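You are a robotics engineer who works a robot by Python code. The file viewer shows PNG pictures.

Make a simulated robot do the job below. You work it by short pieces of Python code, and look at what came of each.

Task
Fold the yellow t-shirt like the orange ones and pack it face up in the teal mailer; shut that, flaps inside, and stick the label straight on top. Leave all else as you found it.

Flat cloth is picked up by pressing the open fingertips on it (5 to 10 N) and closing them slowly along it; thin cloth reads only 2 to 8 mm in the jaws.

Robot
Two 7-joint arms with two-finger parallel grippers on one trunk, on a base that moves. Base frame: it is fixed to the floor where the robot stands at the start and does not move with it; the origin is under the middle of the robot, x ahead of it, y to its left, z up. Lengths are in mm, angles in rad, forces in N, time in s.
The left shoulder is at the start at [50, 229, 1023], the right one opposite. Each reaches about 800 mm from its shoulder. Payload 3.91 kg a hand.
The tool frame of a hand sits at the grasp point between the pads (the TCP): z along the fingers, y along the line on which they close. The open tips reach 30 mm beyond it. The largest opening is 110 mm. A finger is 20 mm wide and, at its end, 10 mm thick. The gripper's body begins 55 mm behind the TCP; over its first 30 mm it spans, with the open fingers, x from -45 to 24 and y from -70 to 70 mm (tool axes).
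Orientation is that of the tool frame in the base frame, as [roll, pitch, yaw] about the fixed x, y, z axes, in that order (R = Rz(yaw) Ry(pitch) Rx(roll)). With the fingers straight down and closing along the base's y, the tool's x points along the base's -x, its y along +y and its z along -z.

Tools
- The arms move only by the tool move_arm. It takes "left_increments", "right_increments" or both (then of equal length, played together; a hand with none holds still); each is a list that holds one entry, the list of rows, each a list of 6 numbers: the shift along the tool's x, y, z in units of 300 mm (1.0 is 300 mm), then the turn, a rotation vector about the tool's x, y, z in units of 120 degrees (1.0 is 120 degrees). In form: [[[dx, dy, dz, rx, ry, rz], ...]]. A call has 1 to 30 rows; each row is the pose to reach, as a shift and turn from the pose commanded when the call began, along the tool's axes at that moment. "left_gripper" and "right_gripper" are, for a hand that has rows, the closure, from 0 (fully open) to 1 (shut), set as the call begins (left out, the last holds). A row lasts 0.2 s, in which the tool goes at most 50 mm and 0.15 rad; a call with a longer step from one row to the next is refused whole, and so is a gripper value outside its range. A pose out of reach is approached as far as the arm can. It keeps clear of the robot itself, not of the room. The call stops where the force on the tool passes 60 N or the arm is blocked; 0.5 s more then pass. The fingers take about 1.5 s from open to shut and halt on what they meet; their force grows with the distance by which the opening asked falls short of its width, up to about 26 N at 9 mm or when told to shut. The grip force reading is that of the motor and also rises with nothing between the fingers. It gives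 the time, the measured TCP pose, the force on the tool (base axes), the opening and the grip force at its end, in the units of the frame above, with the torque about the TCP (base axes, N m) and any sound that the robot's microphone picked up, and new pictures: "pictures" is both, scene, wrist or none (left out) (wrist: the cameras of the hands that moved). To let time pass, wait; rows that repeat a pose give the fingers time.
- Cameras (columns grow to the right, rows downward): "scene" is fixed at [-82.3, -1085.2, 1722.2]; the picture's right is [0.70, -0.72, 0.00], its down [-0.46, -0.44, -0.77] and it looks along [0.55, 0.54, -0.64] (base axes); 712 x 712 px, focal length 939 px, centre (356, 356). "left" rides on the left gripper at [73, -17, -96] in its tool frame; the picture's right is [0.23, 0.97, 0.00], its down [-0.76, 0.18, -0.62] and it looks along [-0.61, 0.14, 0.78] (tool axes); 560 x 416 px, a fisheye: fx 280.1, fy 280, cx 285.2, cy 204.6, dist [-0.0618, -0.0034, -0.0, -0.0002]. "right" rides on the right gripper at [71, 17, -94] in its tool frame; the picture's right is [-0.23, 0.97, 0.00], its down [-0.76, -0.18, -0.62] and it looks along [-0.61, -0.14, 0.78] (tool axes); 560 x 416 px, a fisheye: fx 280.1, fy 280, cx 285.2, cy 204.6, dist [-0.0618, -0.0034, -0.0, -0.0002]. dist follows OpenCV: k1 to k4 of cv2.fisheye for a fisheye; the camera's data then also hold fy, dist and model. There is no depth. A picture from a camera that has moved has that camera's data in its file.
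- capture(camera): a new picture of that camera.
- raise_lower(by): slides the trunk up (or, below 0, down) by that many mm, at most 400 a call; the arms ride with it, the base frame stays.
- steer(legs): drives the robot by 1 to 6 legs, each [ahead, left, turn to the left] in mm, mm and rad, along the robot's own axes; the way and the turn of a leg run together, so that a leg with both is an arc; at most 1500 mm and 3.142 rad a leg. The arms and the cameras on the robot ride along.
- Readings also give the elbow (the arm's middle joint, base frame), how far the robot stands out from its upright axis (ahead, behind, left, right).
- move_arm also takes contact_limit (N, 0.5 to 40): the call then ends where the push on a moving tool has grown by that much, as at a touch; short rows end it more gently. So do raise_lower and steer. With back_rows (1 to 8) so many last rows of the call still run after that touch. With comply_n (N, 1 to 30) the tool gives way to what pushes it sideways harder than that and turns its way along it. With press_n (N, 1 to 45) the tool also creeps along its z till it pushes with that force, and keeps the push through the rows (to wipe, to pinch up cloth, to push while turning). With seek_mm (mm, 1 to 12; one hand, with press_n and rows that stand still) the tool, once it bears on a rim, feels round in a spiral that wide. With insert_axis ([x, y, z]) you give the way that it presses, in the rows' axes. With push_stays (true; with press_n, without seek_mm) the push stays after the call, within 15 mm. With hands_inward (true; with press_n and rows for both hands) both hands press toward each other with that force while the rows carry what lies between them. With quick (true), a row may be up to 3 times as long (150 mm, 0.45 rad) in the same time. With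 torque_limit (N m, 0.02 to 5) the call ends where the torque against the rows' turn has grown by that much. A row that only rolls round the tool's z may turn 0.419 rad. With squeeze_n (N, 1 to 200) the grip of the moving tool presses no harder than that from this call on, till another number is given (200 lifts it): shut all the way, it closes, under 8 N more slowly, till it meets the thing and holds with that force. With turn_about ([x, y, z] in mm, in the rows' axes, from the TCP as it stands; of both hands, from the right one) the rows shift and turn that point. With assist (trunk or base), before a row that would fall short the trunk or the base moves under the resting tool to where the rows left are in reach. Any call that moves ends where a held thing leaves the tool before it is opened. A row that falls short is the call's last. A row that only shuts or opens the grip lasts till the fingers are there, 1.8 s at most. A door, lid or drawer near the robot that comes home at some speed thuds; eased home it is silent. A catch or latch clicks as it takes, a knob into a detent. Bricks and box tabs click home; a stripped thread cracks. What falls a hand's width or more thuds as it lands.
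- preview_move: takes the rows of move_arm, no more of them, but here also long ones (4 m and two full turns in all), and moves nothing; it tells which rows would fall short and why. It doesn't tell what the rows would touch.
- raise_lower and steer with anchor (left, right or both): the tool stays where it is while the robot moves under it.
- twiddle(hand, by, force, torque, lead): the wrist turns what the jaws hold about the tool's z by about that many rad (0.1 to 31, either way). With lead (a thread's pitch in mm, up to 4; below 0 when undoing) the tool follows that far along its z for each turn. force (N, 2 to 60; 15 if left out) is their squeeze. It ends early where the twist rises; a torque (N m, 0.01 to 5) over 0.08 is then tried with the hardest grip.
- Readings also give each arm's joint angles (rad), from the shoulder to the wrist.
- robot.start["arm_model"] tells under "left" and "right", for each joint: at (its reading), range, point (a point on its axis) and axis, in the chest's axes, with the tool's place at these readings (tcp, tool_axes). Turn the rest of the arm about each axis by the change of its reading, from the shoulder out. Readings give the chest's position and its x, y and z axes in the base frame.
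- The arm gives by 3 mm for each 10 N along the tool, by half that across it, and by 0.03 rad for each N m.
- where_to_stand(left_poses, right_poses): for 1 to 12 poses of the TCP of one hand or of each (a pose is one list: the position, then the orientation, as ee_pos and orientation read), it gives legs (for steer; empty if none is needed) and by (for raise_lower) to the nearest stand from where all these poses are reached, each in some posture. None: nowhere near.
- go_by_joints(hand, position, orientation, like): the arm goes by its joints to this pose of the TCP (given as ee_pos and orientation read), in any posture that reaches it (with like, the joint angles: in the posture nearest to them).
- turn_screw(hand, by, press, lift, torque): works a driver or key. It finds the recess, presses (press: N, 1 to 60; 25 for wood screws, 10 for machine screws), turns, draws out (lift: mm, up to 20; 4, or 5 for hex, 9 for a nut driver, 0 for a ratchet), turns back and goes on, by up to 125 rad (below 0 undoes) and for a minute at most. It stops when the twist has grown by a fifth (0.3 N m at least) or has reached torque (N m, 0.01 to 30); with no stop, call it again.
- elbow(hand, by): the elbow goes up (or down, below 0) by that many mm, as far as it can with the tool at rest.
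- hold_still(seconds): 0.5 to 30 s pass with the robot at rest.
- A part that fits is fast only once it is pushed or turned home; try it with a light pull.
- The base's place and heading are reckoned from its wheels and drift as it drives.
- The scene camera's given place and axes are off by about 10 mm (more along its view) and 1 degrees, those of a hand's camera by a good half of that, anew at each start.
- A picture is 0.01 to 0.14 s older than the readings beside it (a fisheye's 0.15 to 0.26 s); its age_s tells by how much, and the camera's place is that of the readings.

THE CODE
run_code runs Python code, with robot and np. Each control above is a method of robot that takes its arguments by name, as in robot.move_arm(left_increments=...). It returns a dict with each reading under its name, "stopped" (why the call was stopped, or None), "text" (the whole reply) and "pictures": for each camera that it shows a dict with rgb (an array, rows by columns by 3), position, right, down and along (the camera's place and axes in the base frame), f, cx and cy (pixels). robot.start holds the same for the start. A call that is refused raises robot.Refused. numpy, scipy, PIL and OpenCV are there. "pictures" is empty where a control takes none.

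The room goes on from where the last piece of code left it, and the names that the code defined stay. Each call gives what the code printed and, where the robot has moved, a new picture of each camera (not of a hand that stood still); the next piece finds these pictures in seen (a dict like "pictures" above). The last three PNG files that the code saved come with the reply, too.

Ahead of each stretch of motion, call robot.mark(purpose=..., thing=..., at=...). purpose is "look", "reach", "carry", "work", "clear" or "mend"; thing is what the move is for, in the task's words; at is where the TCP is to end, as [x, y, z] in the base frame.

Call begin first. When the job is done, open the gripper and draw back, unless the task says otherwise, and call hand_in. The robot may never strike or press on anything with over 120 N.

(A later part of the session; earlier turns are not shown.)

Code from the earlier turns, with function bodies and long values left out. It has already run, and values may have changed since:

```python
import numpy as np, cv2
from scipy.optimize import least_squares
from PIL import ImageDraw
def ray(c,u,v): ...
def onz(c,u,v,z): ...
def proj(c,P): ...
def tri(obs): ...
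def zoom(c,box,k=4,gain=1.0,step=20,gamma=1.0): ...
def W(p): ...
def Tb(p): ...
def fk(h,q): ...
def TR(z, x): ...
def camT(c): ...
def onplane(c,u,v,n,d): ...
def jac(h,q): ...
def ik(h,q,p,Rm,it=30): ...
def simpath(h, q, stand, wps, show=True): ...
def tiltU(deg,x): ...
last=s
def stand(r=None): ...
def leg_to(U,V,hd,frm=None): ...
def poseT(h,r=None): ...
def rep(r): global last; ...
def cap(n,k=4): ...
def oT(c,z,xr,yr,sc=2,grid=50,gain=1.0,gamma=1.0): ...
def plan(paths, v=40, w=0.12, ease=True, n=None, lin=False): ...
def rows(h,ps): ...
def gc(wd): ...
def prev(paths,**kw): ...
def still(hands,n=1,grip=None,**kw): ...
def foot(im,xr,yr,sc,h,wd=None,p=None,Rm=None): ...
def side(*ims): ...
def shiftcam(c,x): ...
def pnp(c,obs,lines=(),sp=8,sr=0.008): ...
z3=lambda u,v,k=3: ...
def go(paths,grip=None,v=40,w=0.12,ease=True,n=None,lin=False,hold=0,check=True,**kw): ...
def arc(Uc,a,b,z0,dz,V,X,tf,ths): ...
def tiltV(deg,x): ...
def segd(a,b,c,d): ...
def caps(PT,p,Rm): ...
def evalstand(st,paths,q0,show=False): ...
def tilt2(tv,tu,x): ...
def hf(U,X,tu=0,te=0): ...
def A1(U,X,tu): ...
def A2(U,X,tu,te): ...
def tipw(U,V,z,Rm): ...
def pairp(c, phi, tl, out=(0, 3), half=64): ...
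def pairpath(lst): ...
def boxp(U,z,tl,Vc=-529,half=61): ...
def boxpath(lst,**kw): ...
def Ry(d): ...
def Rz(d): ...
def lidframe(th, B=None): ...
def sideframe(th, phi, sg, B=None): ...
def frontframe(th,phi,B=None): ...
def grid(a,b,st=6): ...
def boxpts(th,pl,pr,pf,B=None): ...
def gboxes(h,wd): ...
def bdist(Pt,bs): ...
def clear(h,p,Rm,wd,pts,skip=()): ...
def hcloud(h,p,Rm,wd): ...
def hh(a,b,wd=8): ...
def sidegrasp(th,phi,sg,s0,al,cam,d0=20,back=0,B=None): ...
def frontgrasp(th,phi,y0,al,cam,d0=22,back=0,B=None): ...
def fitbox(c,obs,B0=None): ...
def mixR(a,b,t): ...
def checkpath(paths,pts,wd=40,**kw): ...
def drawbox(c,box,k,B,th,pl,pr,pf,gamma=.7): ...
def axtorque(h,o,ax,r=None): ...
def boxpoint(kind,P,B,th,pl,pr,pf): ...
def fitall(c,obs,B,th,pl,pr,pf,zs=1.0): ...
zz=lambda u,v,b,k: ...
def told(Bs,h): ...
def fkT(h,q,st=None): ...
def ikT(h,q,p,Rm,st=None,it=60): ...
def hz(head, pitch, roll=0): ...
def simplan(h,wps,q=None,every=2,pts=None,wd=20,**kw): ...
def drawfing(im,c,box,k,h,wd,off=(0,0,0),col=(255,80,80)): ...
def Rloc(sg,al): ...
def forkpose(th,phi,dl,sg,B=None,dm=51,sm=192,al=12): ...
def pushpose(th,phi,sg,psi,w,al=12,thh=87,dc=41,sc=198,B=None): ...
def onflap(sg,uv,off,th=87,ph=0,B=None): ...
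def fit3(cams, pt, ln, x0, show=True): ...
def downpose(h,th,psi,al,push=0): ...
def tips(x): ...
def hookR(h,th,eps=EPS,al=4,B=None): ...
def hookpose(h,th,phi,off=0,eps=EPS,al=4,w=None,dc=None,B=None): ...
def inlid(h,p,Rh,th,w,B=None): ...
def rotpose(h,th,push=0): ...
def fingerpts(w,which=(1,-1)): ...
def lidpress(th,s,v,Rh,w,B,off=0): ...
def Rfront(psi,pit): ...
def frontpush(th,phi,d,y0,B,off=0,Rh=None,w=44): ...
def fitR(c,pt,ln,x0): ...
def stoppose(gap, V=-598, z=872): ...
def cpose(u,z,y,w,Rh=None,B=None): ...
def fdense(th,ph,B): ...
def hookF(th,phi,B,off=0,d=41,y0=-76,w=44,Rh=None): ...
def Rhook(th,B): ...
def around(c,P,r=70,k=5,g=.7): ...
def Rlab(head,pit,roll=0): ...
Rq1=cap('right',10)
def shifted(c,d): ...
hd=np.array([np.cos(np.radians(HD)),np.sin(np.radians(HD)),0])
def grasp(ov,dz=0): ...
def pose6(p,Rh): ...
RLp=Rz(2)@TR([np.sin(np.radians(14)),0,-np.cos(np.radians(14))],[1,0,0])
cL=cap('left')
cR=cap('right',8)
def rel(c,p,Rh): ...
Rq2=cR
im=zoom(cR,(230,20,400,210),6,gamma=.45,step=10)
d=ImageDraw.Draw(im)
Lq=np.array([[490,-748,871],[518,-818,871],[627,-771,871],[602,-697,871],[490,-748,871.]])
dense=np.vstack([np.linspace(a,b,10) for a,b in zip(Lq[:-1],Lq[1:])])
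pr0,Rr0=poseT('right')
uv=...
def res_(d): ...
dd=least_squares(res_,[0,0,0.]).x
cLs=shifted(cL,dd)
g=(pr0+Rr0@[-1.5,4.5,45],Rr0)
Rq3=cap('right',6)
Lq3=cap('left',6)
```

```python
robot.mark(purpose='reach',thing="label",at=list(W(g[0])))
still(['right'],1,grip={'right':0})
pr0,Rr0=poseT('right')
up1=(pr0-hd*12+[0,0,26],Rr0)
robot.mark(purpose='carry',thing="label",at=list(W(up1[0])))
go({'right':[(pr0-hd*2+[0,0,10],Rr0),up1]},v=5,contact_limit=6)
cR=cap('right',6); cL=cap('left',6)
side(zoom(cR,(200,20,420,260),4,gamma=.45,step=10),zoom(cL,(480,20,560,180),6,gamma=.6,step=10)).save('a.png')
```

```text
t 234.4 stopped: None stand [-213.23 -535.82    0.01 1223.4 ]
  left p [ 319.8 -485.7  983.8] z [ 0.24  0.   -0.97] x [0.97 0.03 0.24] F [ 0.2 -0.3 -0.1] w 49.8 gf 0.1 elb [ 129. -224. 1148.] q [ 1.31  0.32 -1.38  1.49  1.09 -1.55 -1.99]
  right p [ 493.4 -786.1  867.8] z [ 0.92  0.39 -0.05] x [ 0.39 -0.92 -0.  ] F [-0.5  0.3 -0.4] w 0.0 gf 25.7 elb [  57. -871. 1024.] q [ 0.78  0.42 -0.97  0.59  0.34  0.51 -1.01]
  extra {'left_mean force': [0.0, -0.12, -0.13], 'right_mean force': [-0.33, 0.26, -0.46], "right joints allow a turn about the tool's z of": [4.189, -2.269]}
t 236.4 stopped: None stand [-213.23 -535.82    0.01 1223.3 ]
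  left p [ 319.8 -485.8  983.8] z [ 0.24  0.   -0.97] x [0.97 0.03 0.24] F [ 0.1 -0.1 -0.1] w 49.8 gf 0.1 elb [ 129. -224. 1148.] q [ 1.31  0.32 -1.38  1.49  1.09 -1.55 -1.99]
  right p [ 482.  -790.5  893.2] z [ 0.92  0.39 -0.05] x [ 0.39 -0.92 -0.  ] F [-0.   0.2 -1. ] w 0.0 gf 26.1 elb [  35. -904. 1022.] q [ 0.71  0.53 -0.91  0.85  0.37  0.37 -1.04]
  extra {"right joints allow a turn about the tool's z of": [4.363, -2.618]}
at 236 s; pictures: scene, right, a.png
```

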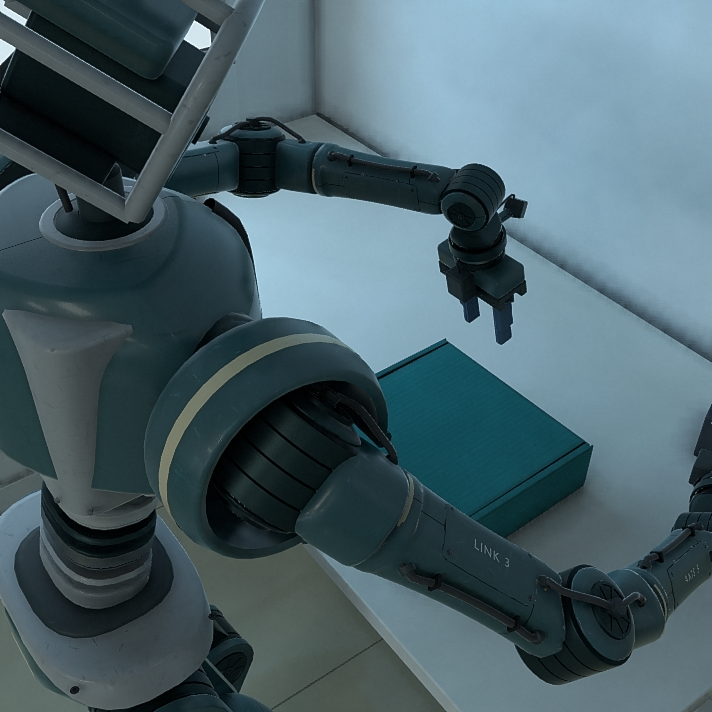

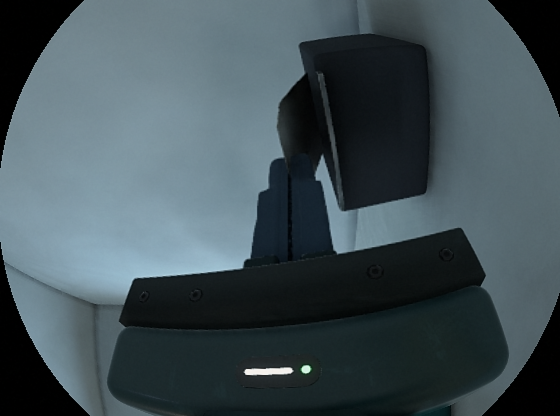

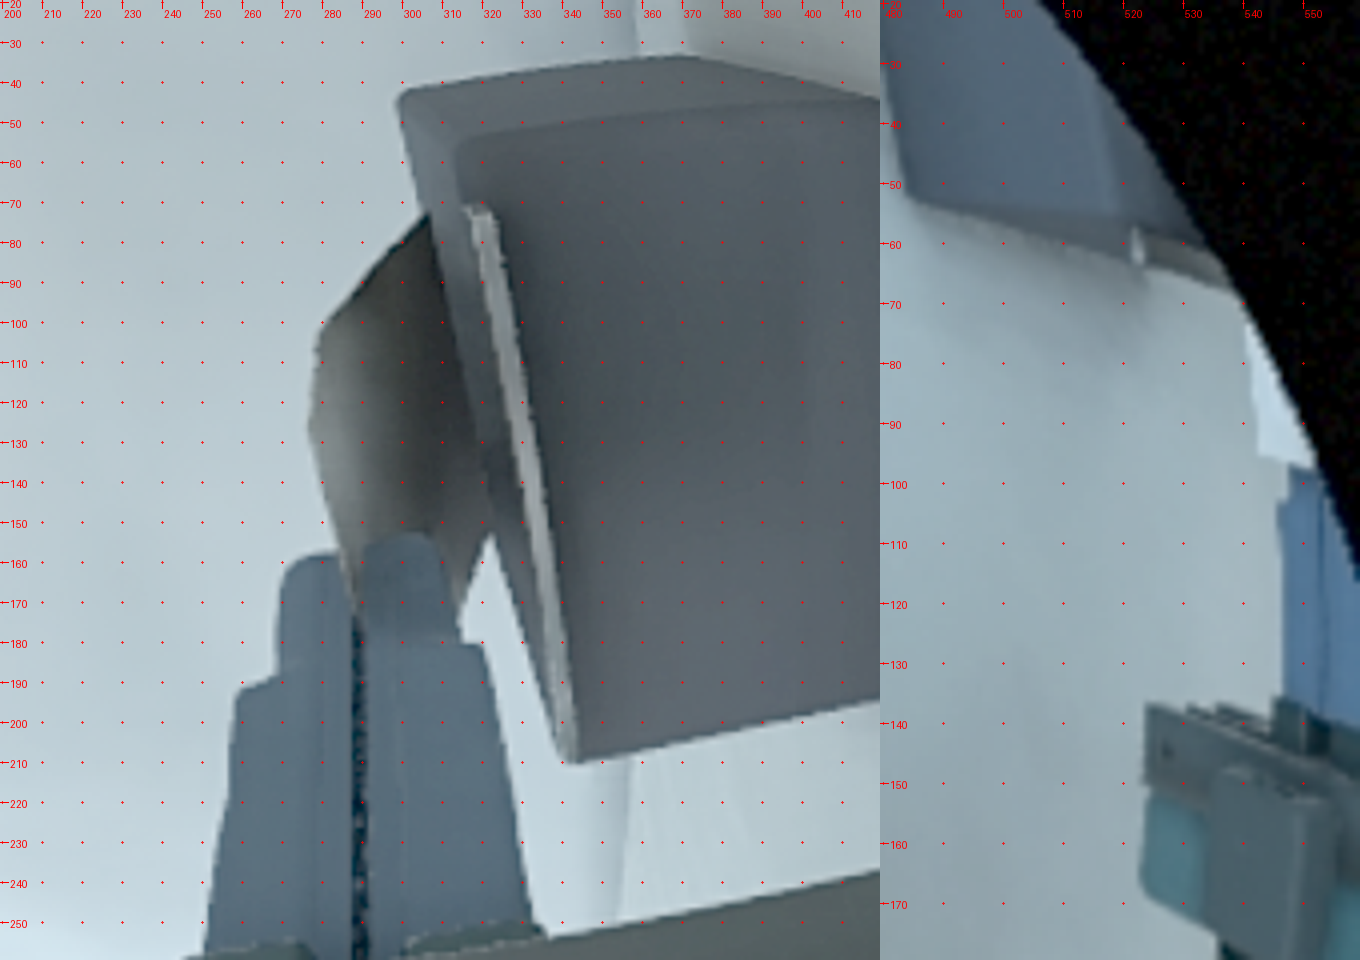

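```python
pr0,Rr0=poseT('right')
RC=Rlab(10,6)
PC=[(pr0-hd*14+[0,0,38],Rr0),(np.array([415,-765,955.]),mixR(Rr0,RC,.4)),(np.array([325,-680,955.]),RC)]
robot.mark(purpose='carry',thing="label",at=list(W(PC[-1][0])))
go({'right':PC},v=22)
cR=cap('right',6); cL=cap('left',6); cS=cap('scene',6)
side(zoom(cR,(200,20,420,260),4,gamma=.45,step=10),zoom(cL,(380,0,560,240),4,gamma=.6,step=10)).save('a.png')
zoom(cS,(520,300,712,520),5,gamma=.6,step=10).save('b.png')
```

```text
t 239.6 stopped: None stand [-213.23 -535.82    0.01 1223.4 ]
  left p [ 319.7 -485.8  983.8] z [ 0.24  0.   -0.97] x [0.97 0.03 0.24] F [ 0.   0.  -0.3] w 49.8 gf 0.1 elb [ 129. -224. 1148.] q [ 1.31  0.32 -1.38  1.49  1.09 -1.55 -1.99]
  right p [ 324.8 -680.2  954.7] z [ 0.98  0.18 -0.1 ] x [ 0.18 -0.98 -0.  ] F [-0.4  0.  -0.6] w 0.2 gf 26.2 elb [-148. -782.  913.] q [-0.04  0.07 -0.2   1.89 -0.09 -0.38 -1.42]
  extra {"right joints allow a turn about the tool's z of": [0.524, -3.84]}
at 240 s; pictures: scene, right, a.png, b.png
```

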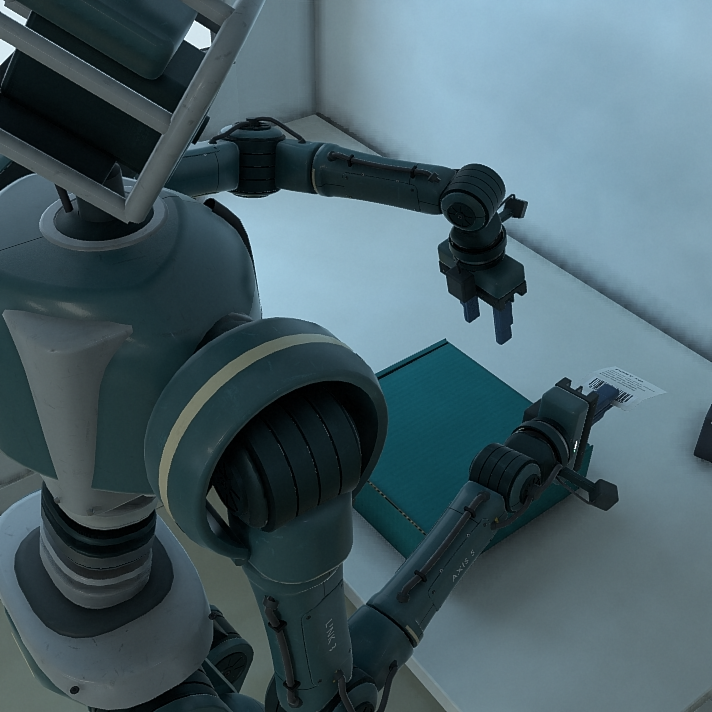

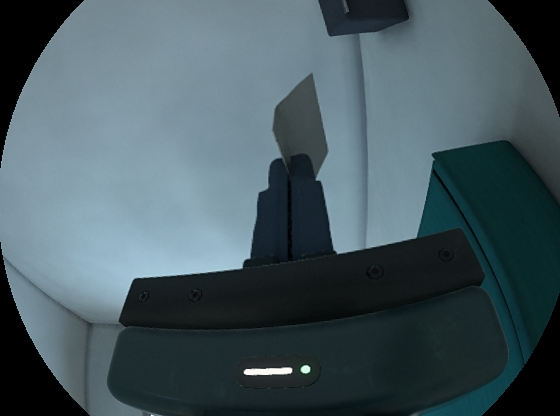

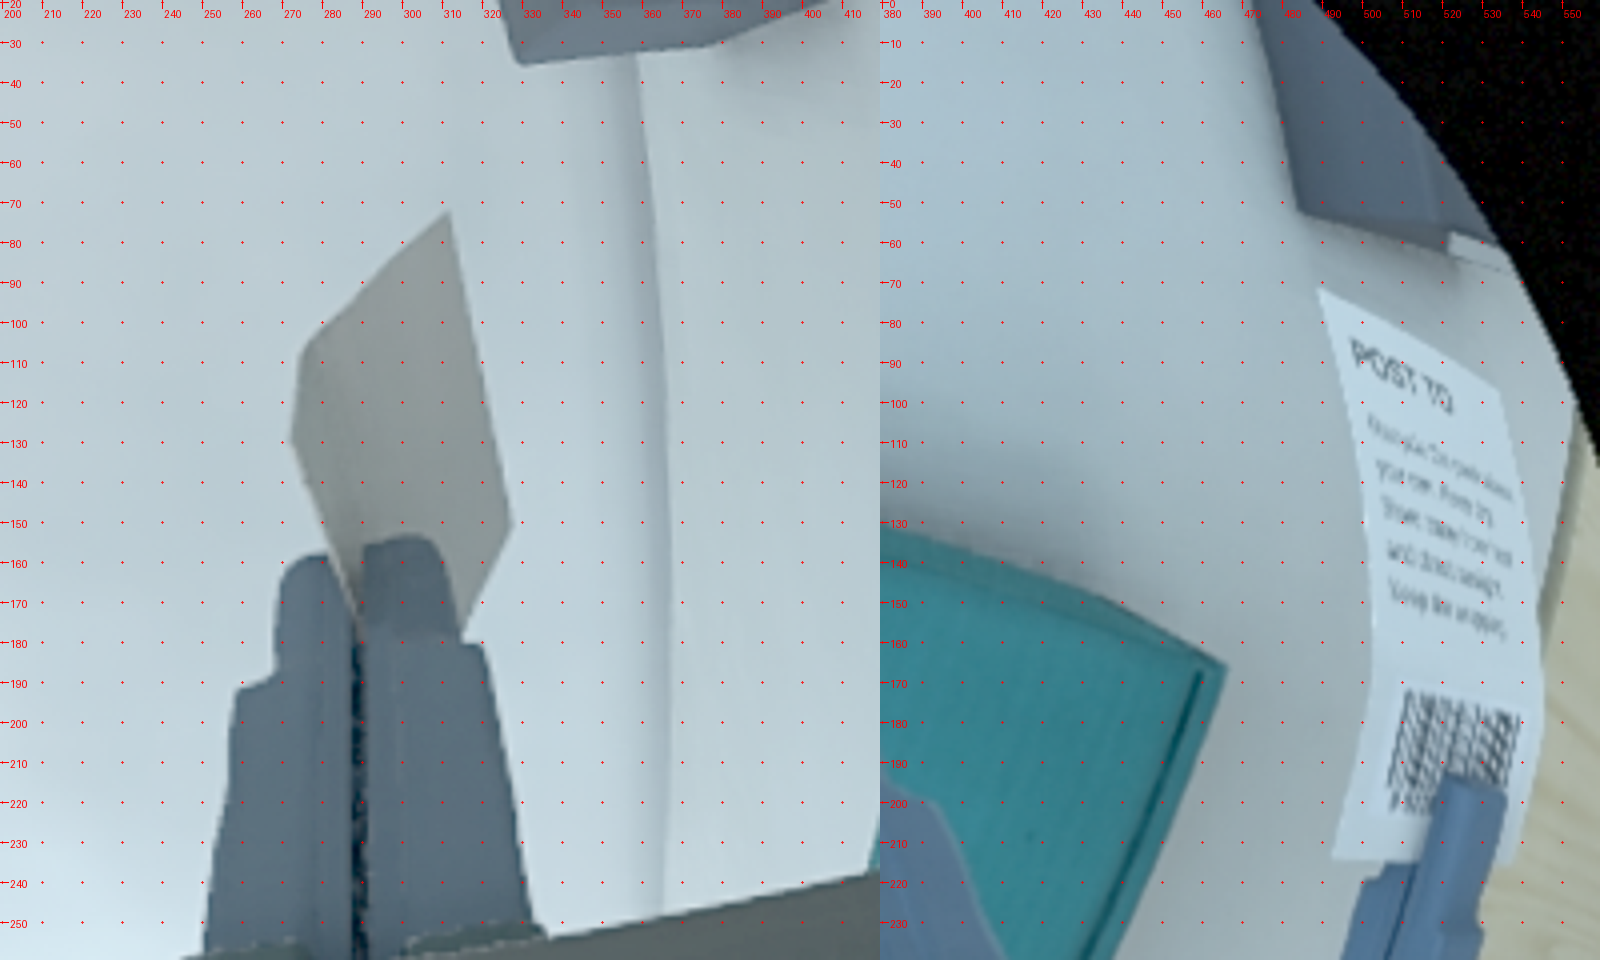

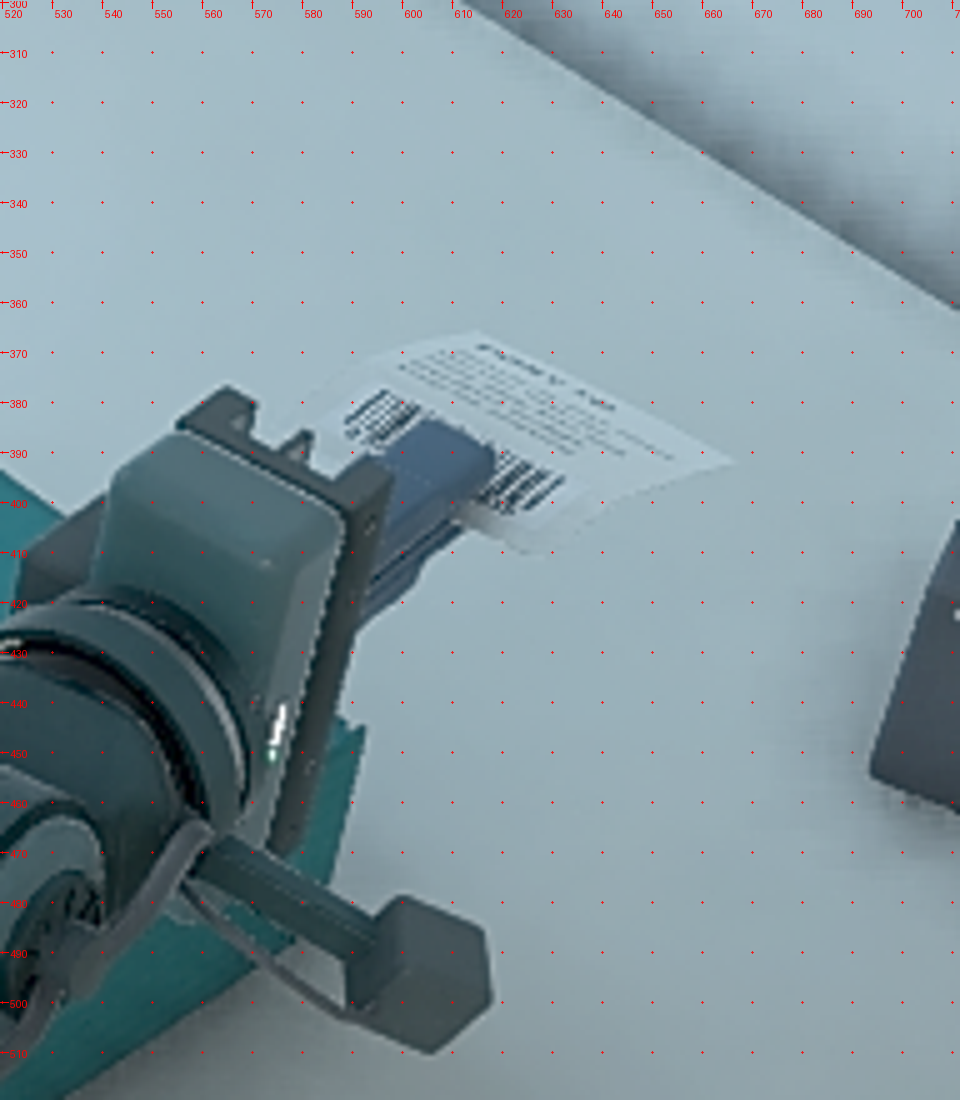

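```python
pr0,Rr0=poseT('right')
def res_(d):
    r=[]
    for cam,dv,tp,uv in((cL,d[:3],[-10,-10,30],(521,192)),(cL,d[:3],[10,-10,30],(536.5,198)),(cS,d[3:],[-10,-10,30],(605,382.5)),(cS,d[3:],[10,-10,30],(619,390))):
        r+=list(proj(shifted(cam,dv),pr0+Rr0@tp)-uv)
    return r+list((d-[-3,7,0,0,13,2.5])/5)
so_=least_squares(res_,np.zeros(6)); dd=so_.x; print(np.round(dd,1),np.round(so_.fun[:8],1))
cLs=shifted(cL,dd[:3]); cSs=shifted(cS,dd[3:])
LT_={}
for nm,ob in(('farR',[(cR,312,72),(cLs,534,97),(cSs,666.5,392)]),('farL',[(cR,328,150),(cLs,488.5,71),(cSs,614.5,365.5)]),('nearR',[(cR,272,129),(cLs,538,215.5),(cSs,626,410.5)])):
    P,e=tri(ob); LT_[nm]=(P-pr0)@Rr0; print(nm,np.round(LT_[nm],1),e)
P=onplane(cLs,492.3,214,Rr0[:,1],Rr0[:,1]@pr0); LT_['nearL']=(P-pr0)@Rr0; print('nearL',np.round(LT_['nearL'],1))
```

```text
[-3.9  2.4  1.7 -1.7  5.9 -4.1] [ 2.8  2.3 -2.9 -2.4 -0.1  0.2  0.2  0.2]
farR [ 35.6  22.8 122.4] [array([-3.7, -1.2]), array([-3. ,  0.2]), array([ 0.7, -0.6])]
farL [-40.8  24.1 123. ] [array([-1.4, -0.2]), array([-1.9,  0.4]), array([0.7, 0. ])]
nearR [35.7 -3.6 10.4] [array([-4.8,  3.9]), array([-2.4, -0.6]), array([2.4, 0.4])]
nearL [-39.3  -0.    9.2]
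at 240 s; pictures: none, as the robot has not moved
```

```python
st=stand()
robot.mark(purpose='carry',thing="label",at=list(W(pr0+[-115,0,0])))
rep(robot.steer(legs=[[-115,0,0]]))
cR=cap('right',6); cL=cap('left',6); cS=cap('scene',6)
zoom(cL,(0,0,560,300),3,gamma=.6,step=20).save('a.png')
zoom(cS,(330,280,630,600),4,gamma=.6,step=10).save('b.png')
```

```text
t 241.1 stopped: None stand [-325.4  -534.7     0.01 1223.3 ]
  left p [ 204.3 -485.9  984.1] z [ 0.24  0.   -0.97] x [0.97 0.03 0.24] F [ 0.  -0.2  0. ] w 49.8 gf 0.0 elb [  13. -224. 1149.] q [ 1.31  0.32 -1.38  1.49  1.09 -1.55 -1.99]
  right p [ 209.2 -680.9  954.7] z [ 0.98  0.18 -0.1 ] x [ 0.18 -0.98 -0.  ] F [-0.4  0.3 -0.8] w 0.2 gf 26.2 elb [-263. -783.  913.] q [-0.04  0.07 -0.2   1.89 -0.09 -0.38 -1.42]
at 241 s; pictures: scene, right, left, a.png, b.png
```

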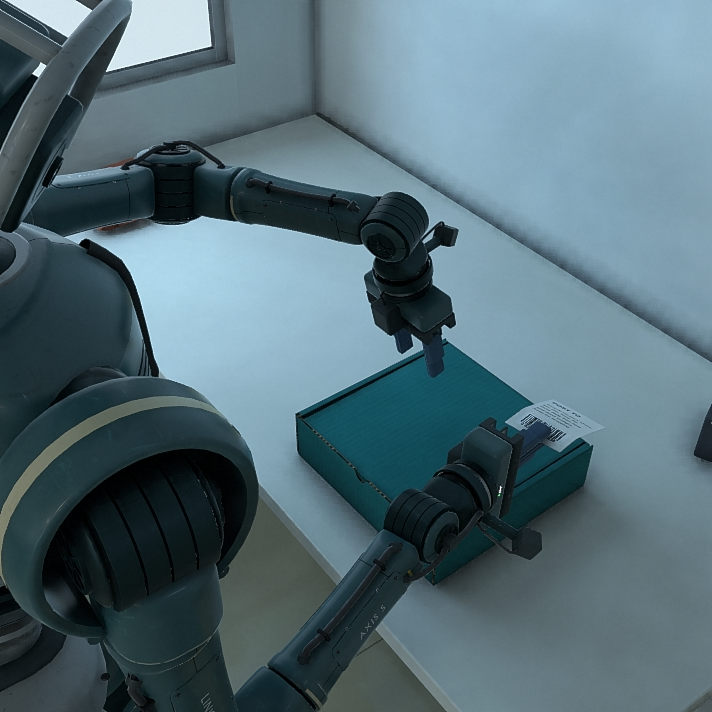

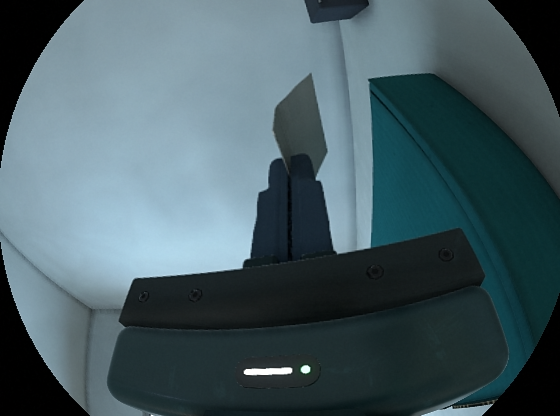

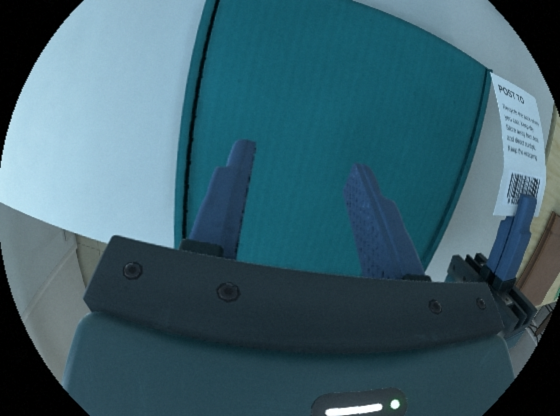

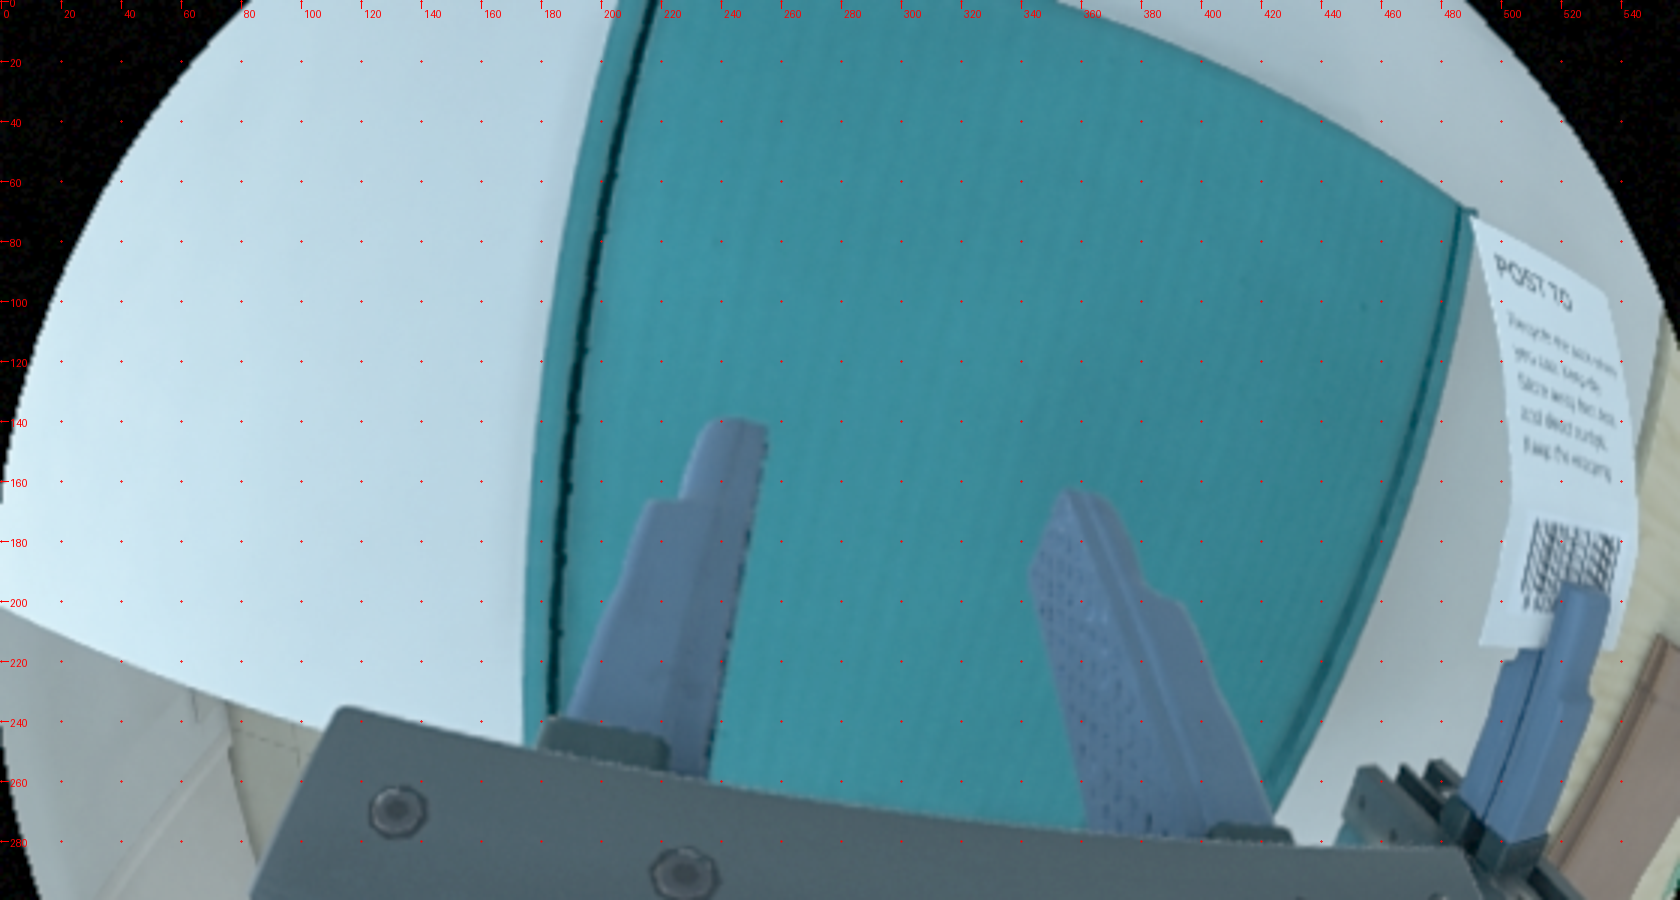

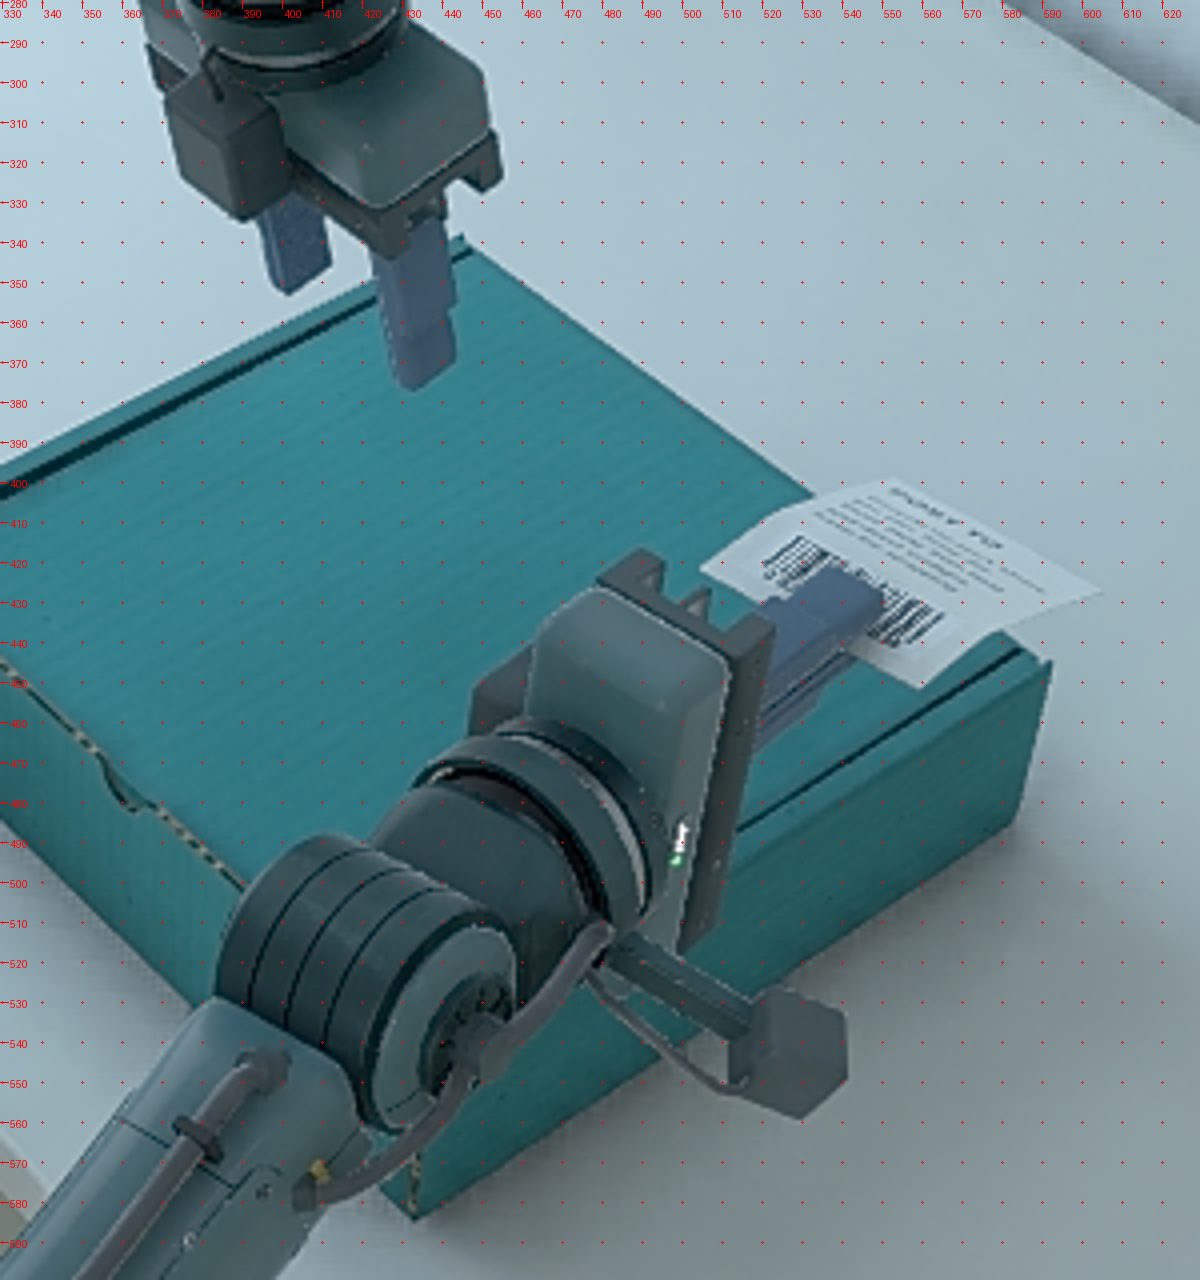

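```python
def fitflat(c,pt,ln,x0,sz=1.5):
    x0=np.array(x0,float)
    def P(x,v): return x[:3]+Rz(x[3])@np.array(v,float)
    def f(x):
        r=[]
        for v,uv in pt: r+=list(proj(c,P(x,v))-uv)
        for a,b,uvs in ln:
            n=np.cross(P(x,a)-c['position'],P(x,b)-c['position']); n/=np.linalg.norm(n); r+=[c['f']*(ray(c,*uv)@n) for uv in uvs]
        return r+list((x-x0)/[15,15,sz,5])
    so=least_squares(f,x0); print(np.round(so.x,1),np.round(so.fun[:-4],1)); return dict(zip(('U','V','z','yaw'),so.x))
# z here = top of the shut lid
BLt=fitflat(cL,[([1.5,-139,0],(492,69.5))],[([0,139,0],[-265,139,0],[(203.5,0),(185,100),(175,190),(174,240)]),([0,130.5,0],[-265,130.5,0],[(216,0),(197,90),(186,190)]),
   ([1.5,139,0],[1.5,-139,0],[(352,0),(420,28),(483,67)]),([0,-130.5,0],[-265,-130.5,0],[(486,70),(470,140),(445,210),(422,265)])],[345,-533,869,2])
BSt=fitflat(cS,[([1.5,139,0],(445,338)),([1.5,-139,0],(592.5,444.5)),([1.5,-139,-72],(583,485)),([-266,-139,-72],(433,584.5)),([-266,139,0],(295.5,413)),([-266,139,-72],(297.5,452))],[],[343,-538,868.6,2],sz=.5)
BRt=fitflat(cR,[([1.5,-139,0],(369.5,80)),([1.5,-139,-72],(433,73))],[([1.5,139,0],[1.5,-139,0],[(371,150),(371,245)]),([0,-130.5,0],[-265,-130.5,0],[(400,124),(455,205),(500,300)])],[344,-526,870,2],sz=3)
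pr0,Rr0=poseT('right')
print([np.round(proj(cS,pr0+Rr0@v),1) for v in([-39.3,0,10],[36,0,10],[-40.8,24,123],[35.6,23,122.4])],'seen (504,421.5) (559.5,451.5) (551,399) (605.5,427)')
```

```text
[ 341.9 -531.   869.9    2.3] [-2.3  0.6  2.8 -0.7  0.4  0.3  0.5 -1.1 -1.7 -0.6  0.   1.6 -1.5  0.5  2.   0.1]
[ 342.9 -538.4  868.7    1.7] [ 0.9  0.8 -0.6  0.3 -0.2 -1.4 -0.8 -0.6  0.6  1.   0.2  0.7]
[ 339.3 -532.9  866.6   -0.6] [-0.7  0.4  0.5  0.  -0.9  1.9 -0.4  0.1  0.5]
[array([501. , 422.8]), array([554.4, 454.3]), array([548.9, 400. ]), array([600.6, 428.4])] seen (504,421.5) (559.5,451.5) (551,399) (605.5,427)
at 241 s; pictures: none, as the robot has not moved
```

```python
BRp=dict(U=339.5,V=-532.5,z=867.5,yaw=1.6)
def labpose(h,near=61,pit=5,B=None,dy=0,dyaw=0):
    B=B or BRp; Rh=Rlab(B['yaw']+.3+dyaw,pit); e=boxpoint('box',[-266+near,dy,h],B,0,0,0,0)   # middle of the label's near edge
    return e-Rh@[-2,0,10],Rh
pre=labpose(47,near=56)
PP=[(np.array([150,-610,950.]),mixR(Rr0,pre[1],.5)),(pre[0]+[0,-8,18],pre[1]),pre]
def presspose(u,h,v=0,B=None,Rh=None):
    B=B or BLt; Rh=RLp if Rh is None else Rh; e=boxpoint('box',[-266+u,v,h],B,0,0,0,0)
    return e-Rh@[-8,0,28]+[0,0,2],Rh      # lowest edge of the two fingertips
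pl0,Rl0=poseT('left'); lp=presspose(61+97,62)
PLp=[(pl0+[8,-8,0],RLp),((pl0+lp[0])/2+[0,-10,5],RLp),lp]
print(np.round(pre[0]),np.round(lp[0]))
simpath('right',last['right_joint angles'],stand(),PP+[labpose(17),labpose(17,near=20)]); simpath('left',last['left_joint angles'],stand(),PLp+[presspose(170,0)])
prev({'right':PP+[labpose(17),labpose(17,near=20)]}); prev({'left':PLp+[presspose(170,0)]})
```

```text
[ 120. -541.  915.] [ 235. -535.  963.]
r [ 150. -610.  950.] err 0.2 q [-0.26 -0.28 -0.25  1.97 -0.41 -0.28 -1.5 ] elb [-333. -675.  932.] wr [ -38. -630.  968.]
r [ 120. -549.  933.] err 0.0 q [-0.37 -0.4  -0.39  1.85 -1.49 -0.25 -0.57] elb [-359. -636.  953.] wr [ -70. -555.  950.]
r [ 120. -541.  915.] err 0.0 q [-0.36 -0.4  -0.39  1.77 -1.73 -0.25 -0.32] elb [-356. -637.  951.] wr [ -69. -547.  932.]
r [ 125. -541.  885.] err 0.0 q [-0.31 -0.35 -0.37  1.67 -1.96 -0.29 -0.02] elb [-344. -650.  943.] wr [ -64. -547.  902.]
r [  84. -542.  885.] err 0.0 q [-0.43 -0.3  -0.45  1.75 -2.03 -0.33  0.05] elb [-379. -663.  949.] wr [-105. -548.  902.]
l [ 212. -494.  984.] err 0.0 q [ 1.32  0.28 -1.38  1.43  1.09 -1.55 -2.  ] elb [  16. -236. 1150.] wr [ 167. -495. 1169.]
l [ 220. -521.  979.] err 0.0 q [ 1.32  0.19 -1.39  1.33  1.08 -1.53 -2.01] elb [  21. -263. 1150.] wr [ 174. -522. 1163.]
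l [ 235. -535.  963.] err 0.0 q [ 1.31  0.12 -1.41  1.2   1.06 -1.48 -2.05] elb [  23. -287. 1146.] wr [ 189. -537. 1147.]
l [ 247. -535.  901.] err 0.0 q [ 1.22  0.06 -1.45  1.04  1.01 -1.35 -2.11] elb [  16. -302. 1120.] wr [ 201. -536. 1085.]
rows 9
every row is in reach
rows 6
every row is in reach
at 241 s; pictures: scene
```

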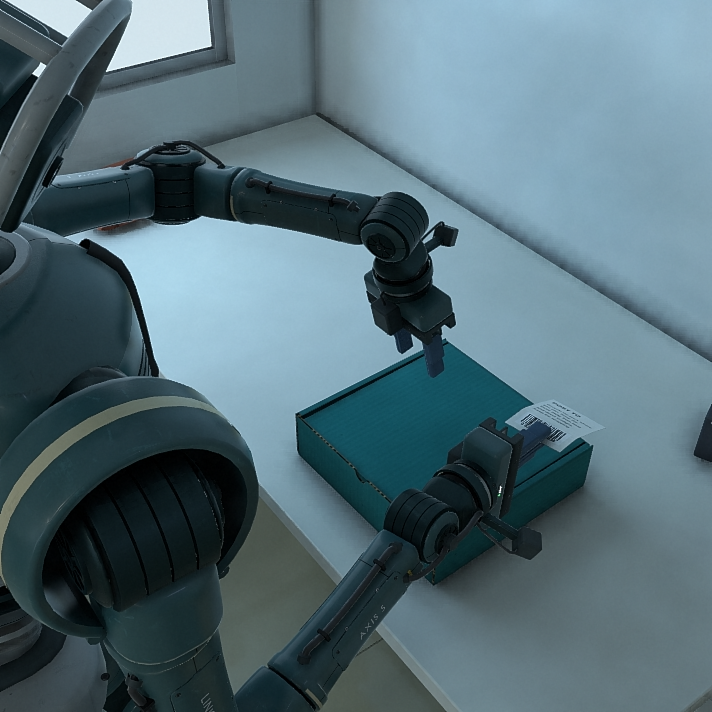

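```python
robot.mark(purpose='carry',thing="label",at=list(W(pre[0])))
go({'left':PLp,'right':PP},v=18,grip={'left':42})
cR=cap('right',6); cL=cap('left',6); cS=cap('scene',6)
zoom(cL,(60,0,520,300),3,gamma=.7,step=20).save('a.png')
zoom(cS,(280,310,610,600),4,gamma=.6,step=10).save('b.png')
```

```text
t 245.6 stopped: None stand [-325.91 -534.7     0.01 1223.  ]
  left p [ 234.6 -535.8  962.4] z [ 0.24  0.01 -0.97] x [0.97 0.04 0.24] F [ 0.1 -0.2  0.1] w 41.8 gf 0.0 elb [  23. -287. 1145.] q [ 1.3   0.11 -1.4   1.2   1.06 -1.48 -2.05]
  right p [ 119.8 -540.7  915.4] z [ 1.    0.03 -0.09] x [ 0.03 -1.    0.  ] F [-0.   0.2 -0.3] w 0.2 gf 25.9 elb [-244. -790.  915.] q [ 0.05  0.14 -0.93  1.78 -1.24 -0.95 -0.22]
  extra {"left joints allow a turn about the tool's z of": [1.047, -5.585], "right joints allow a turn about the tool's z of": [0.0, -4.014]}
at 246 s; pictures: scene, right, left, a.png, b.png
```

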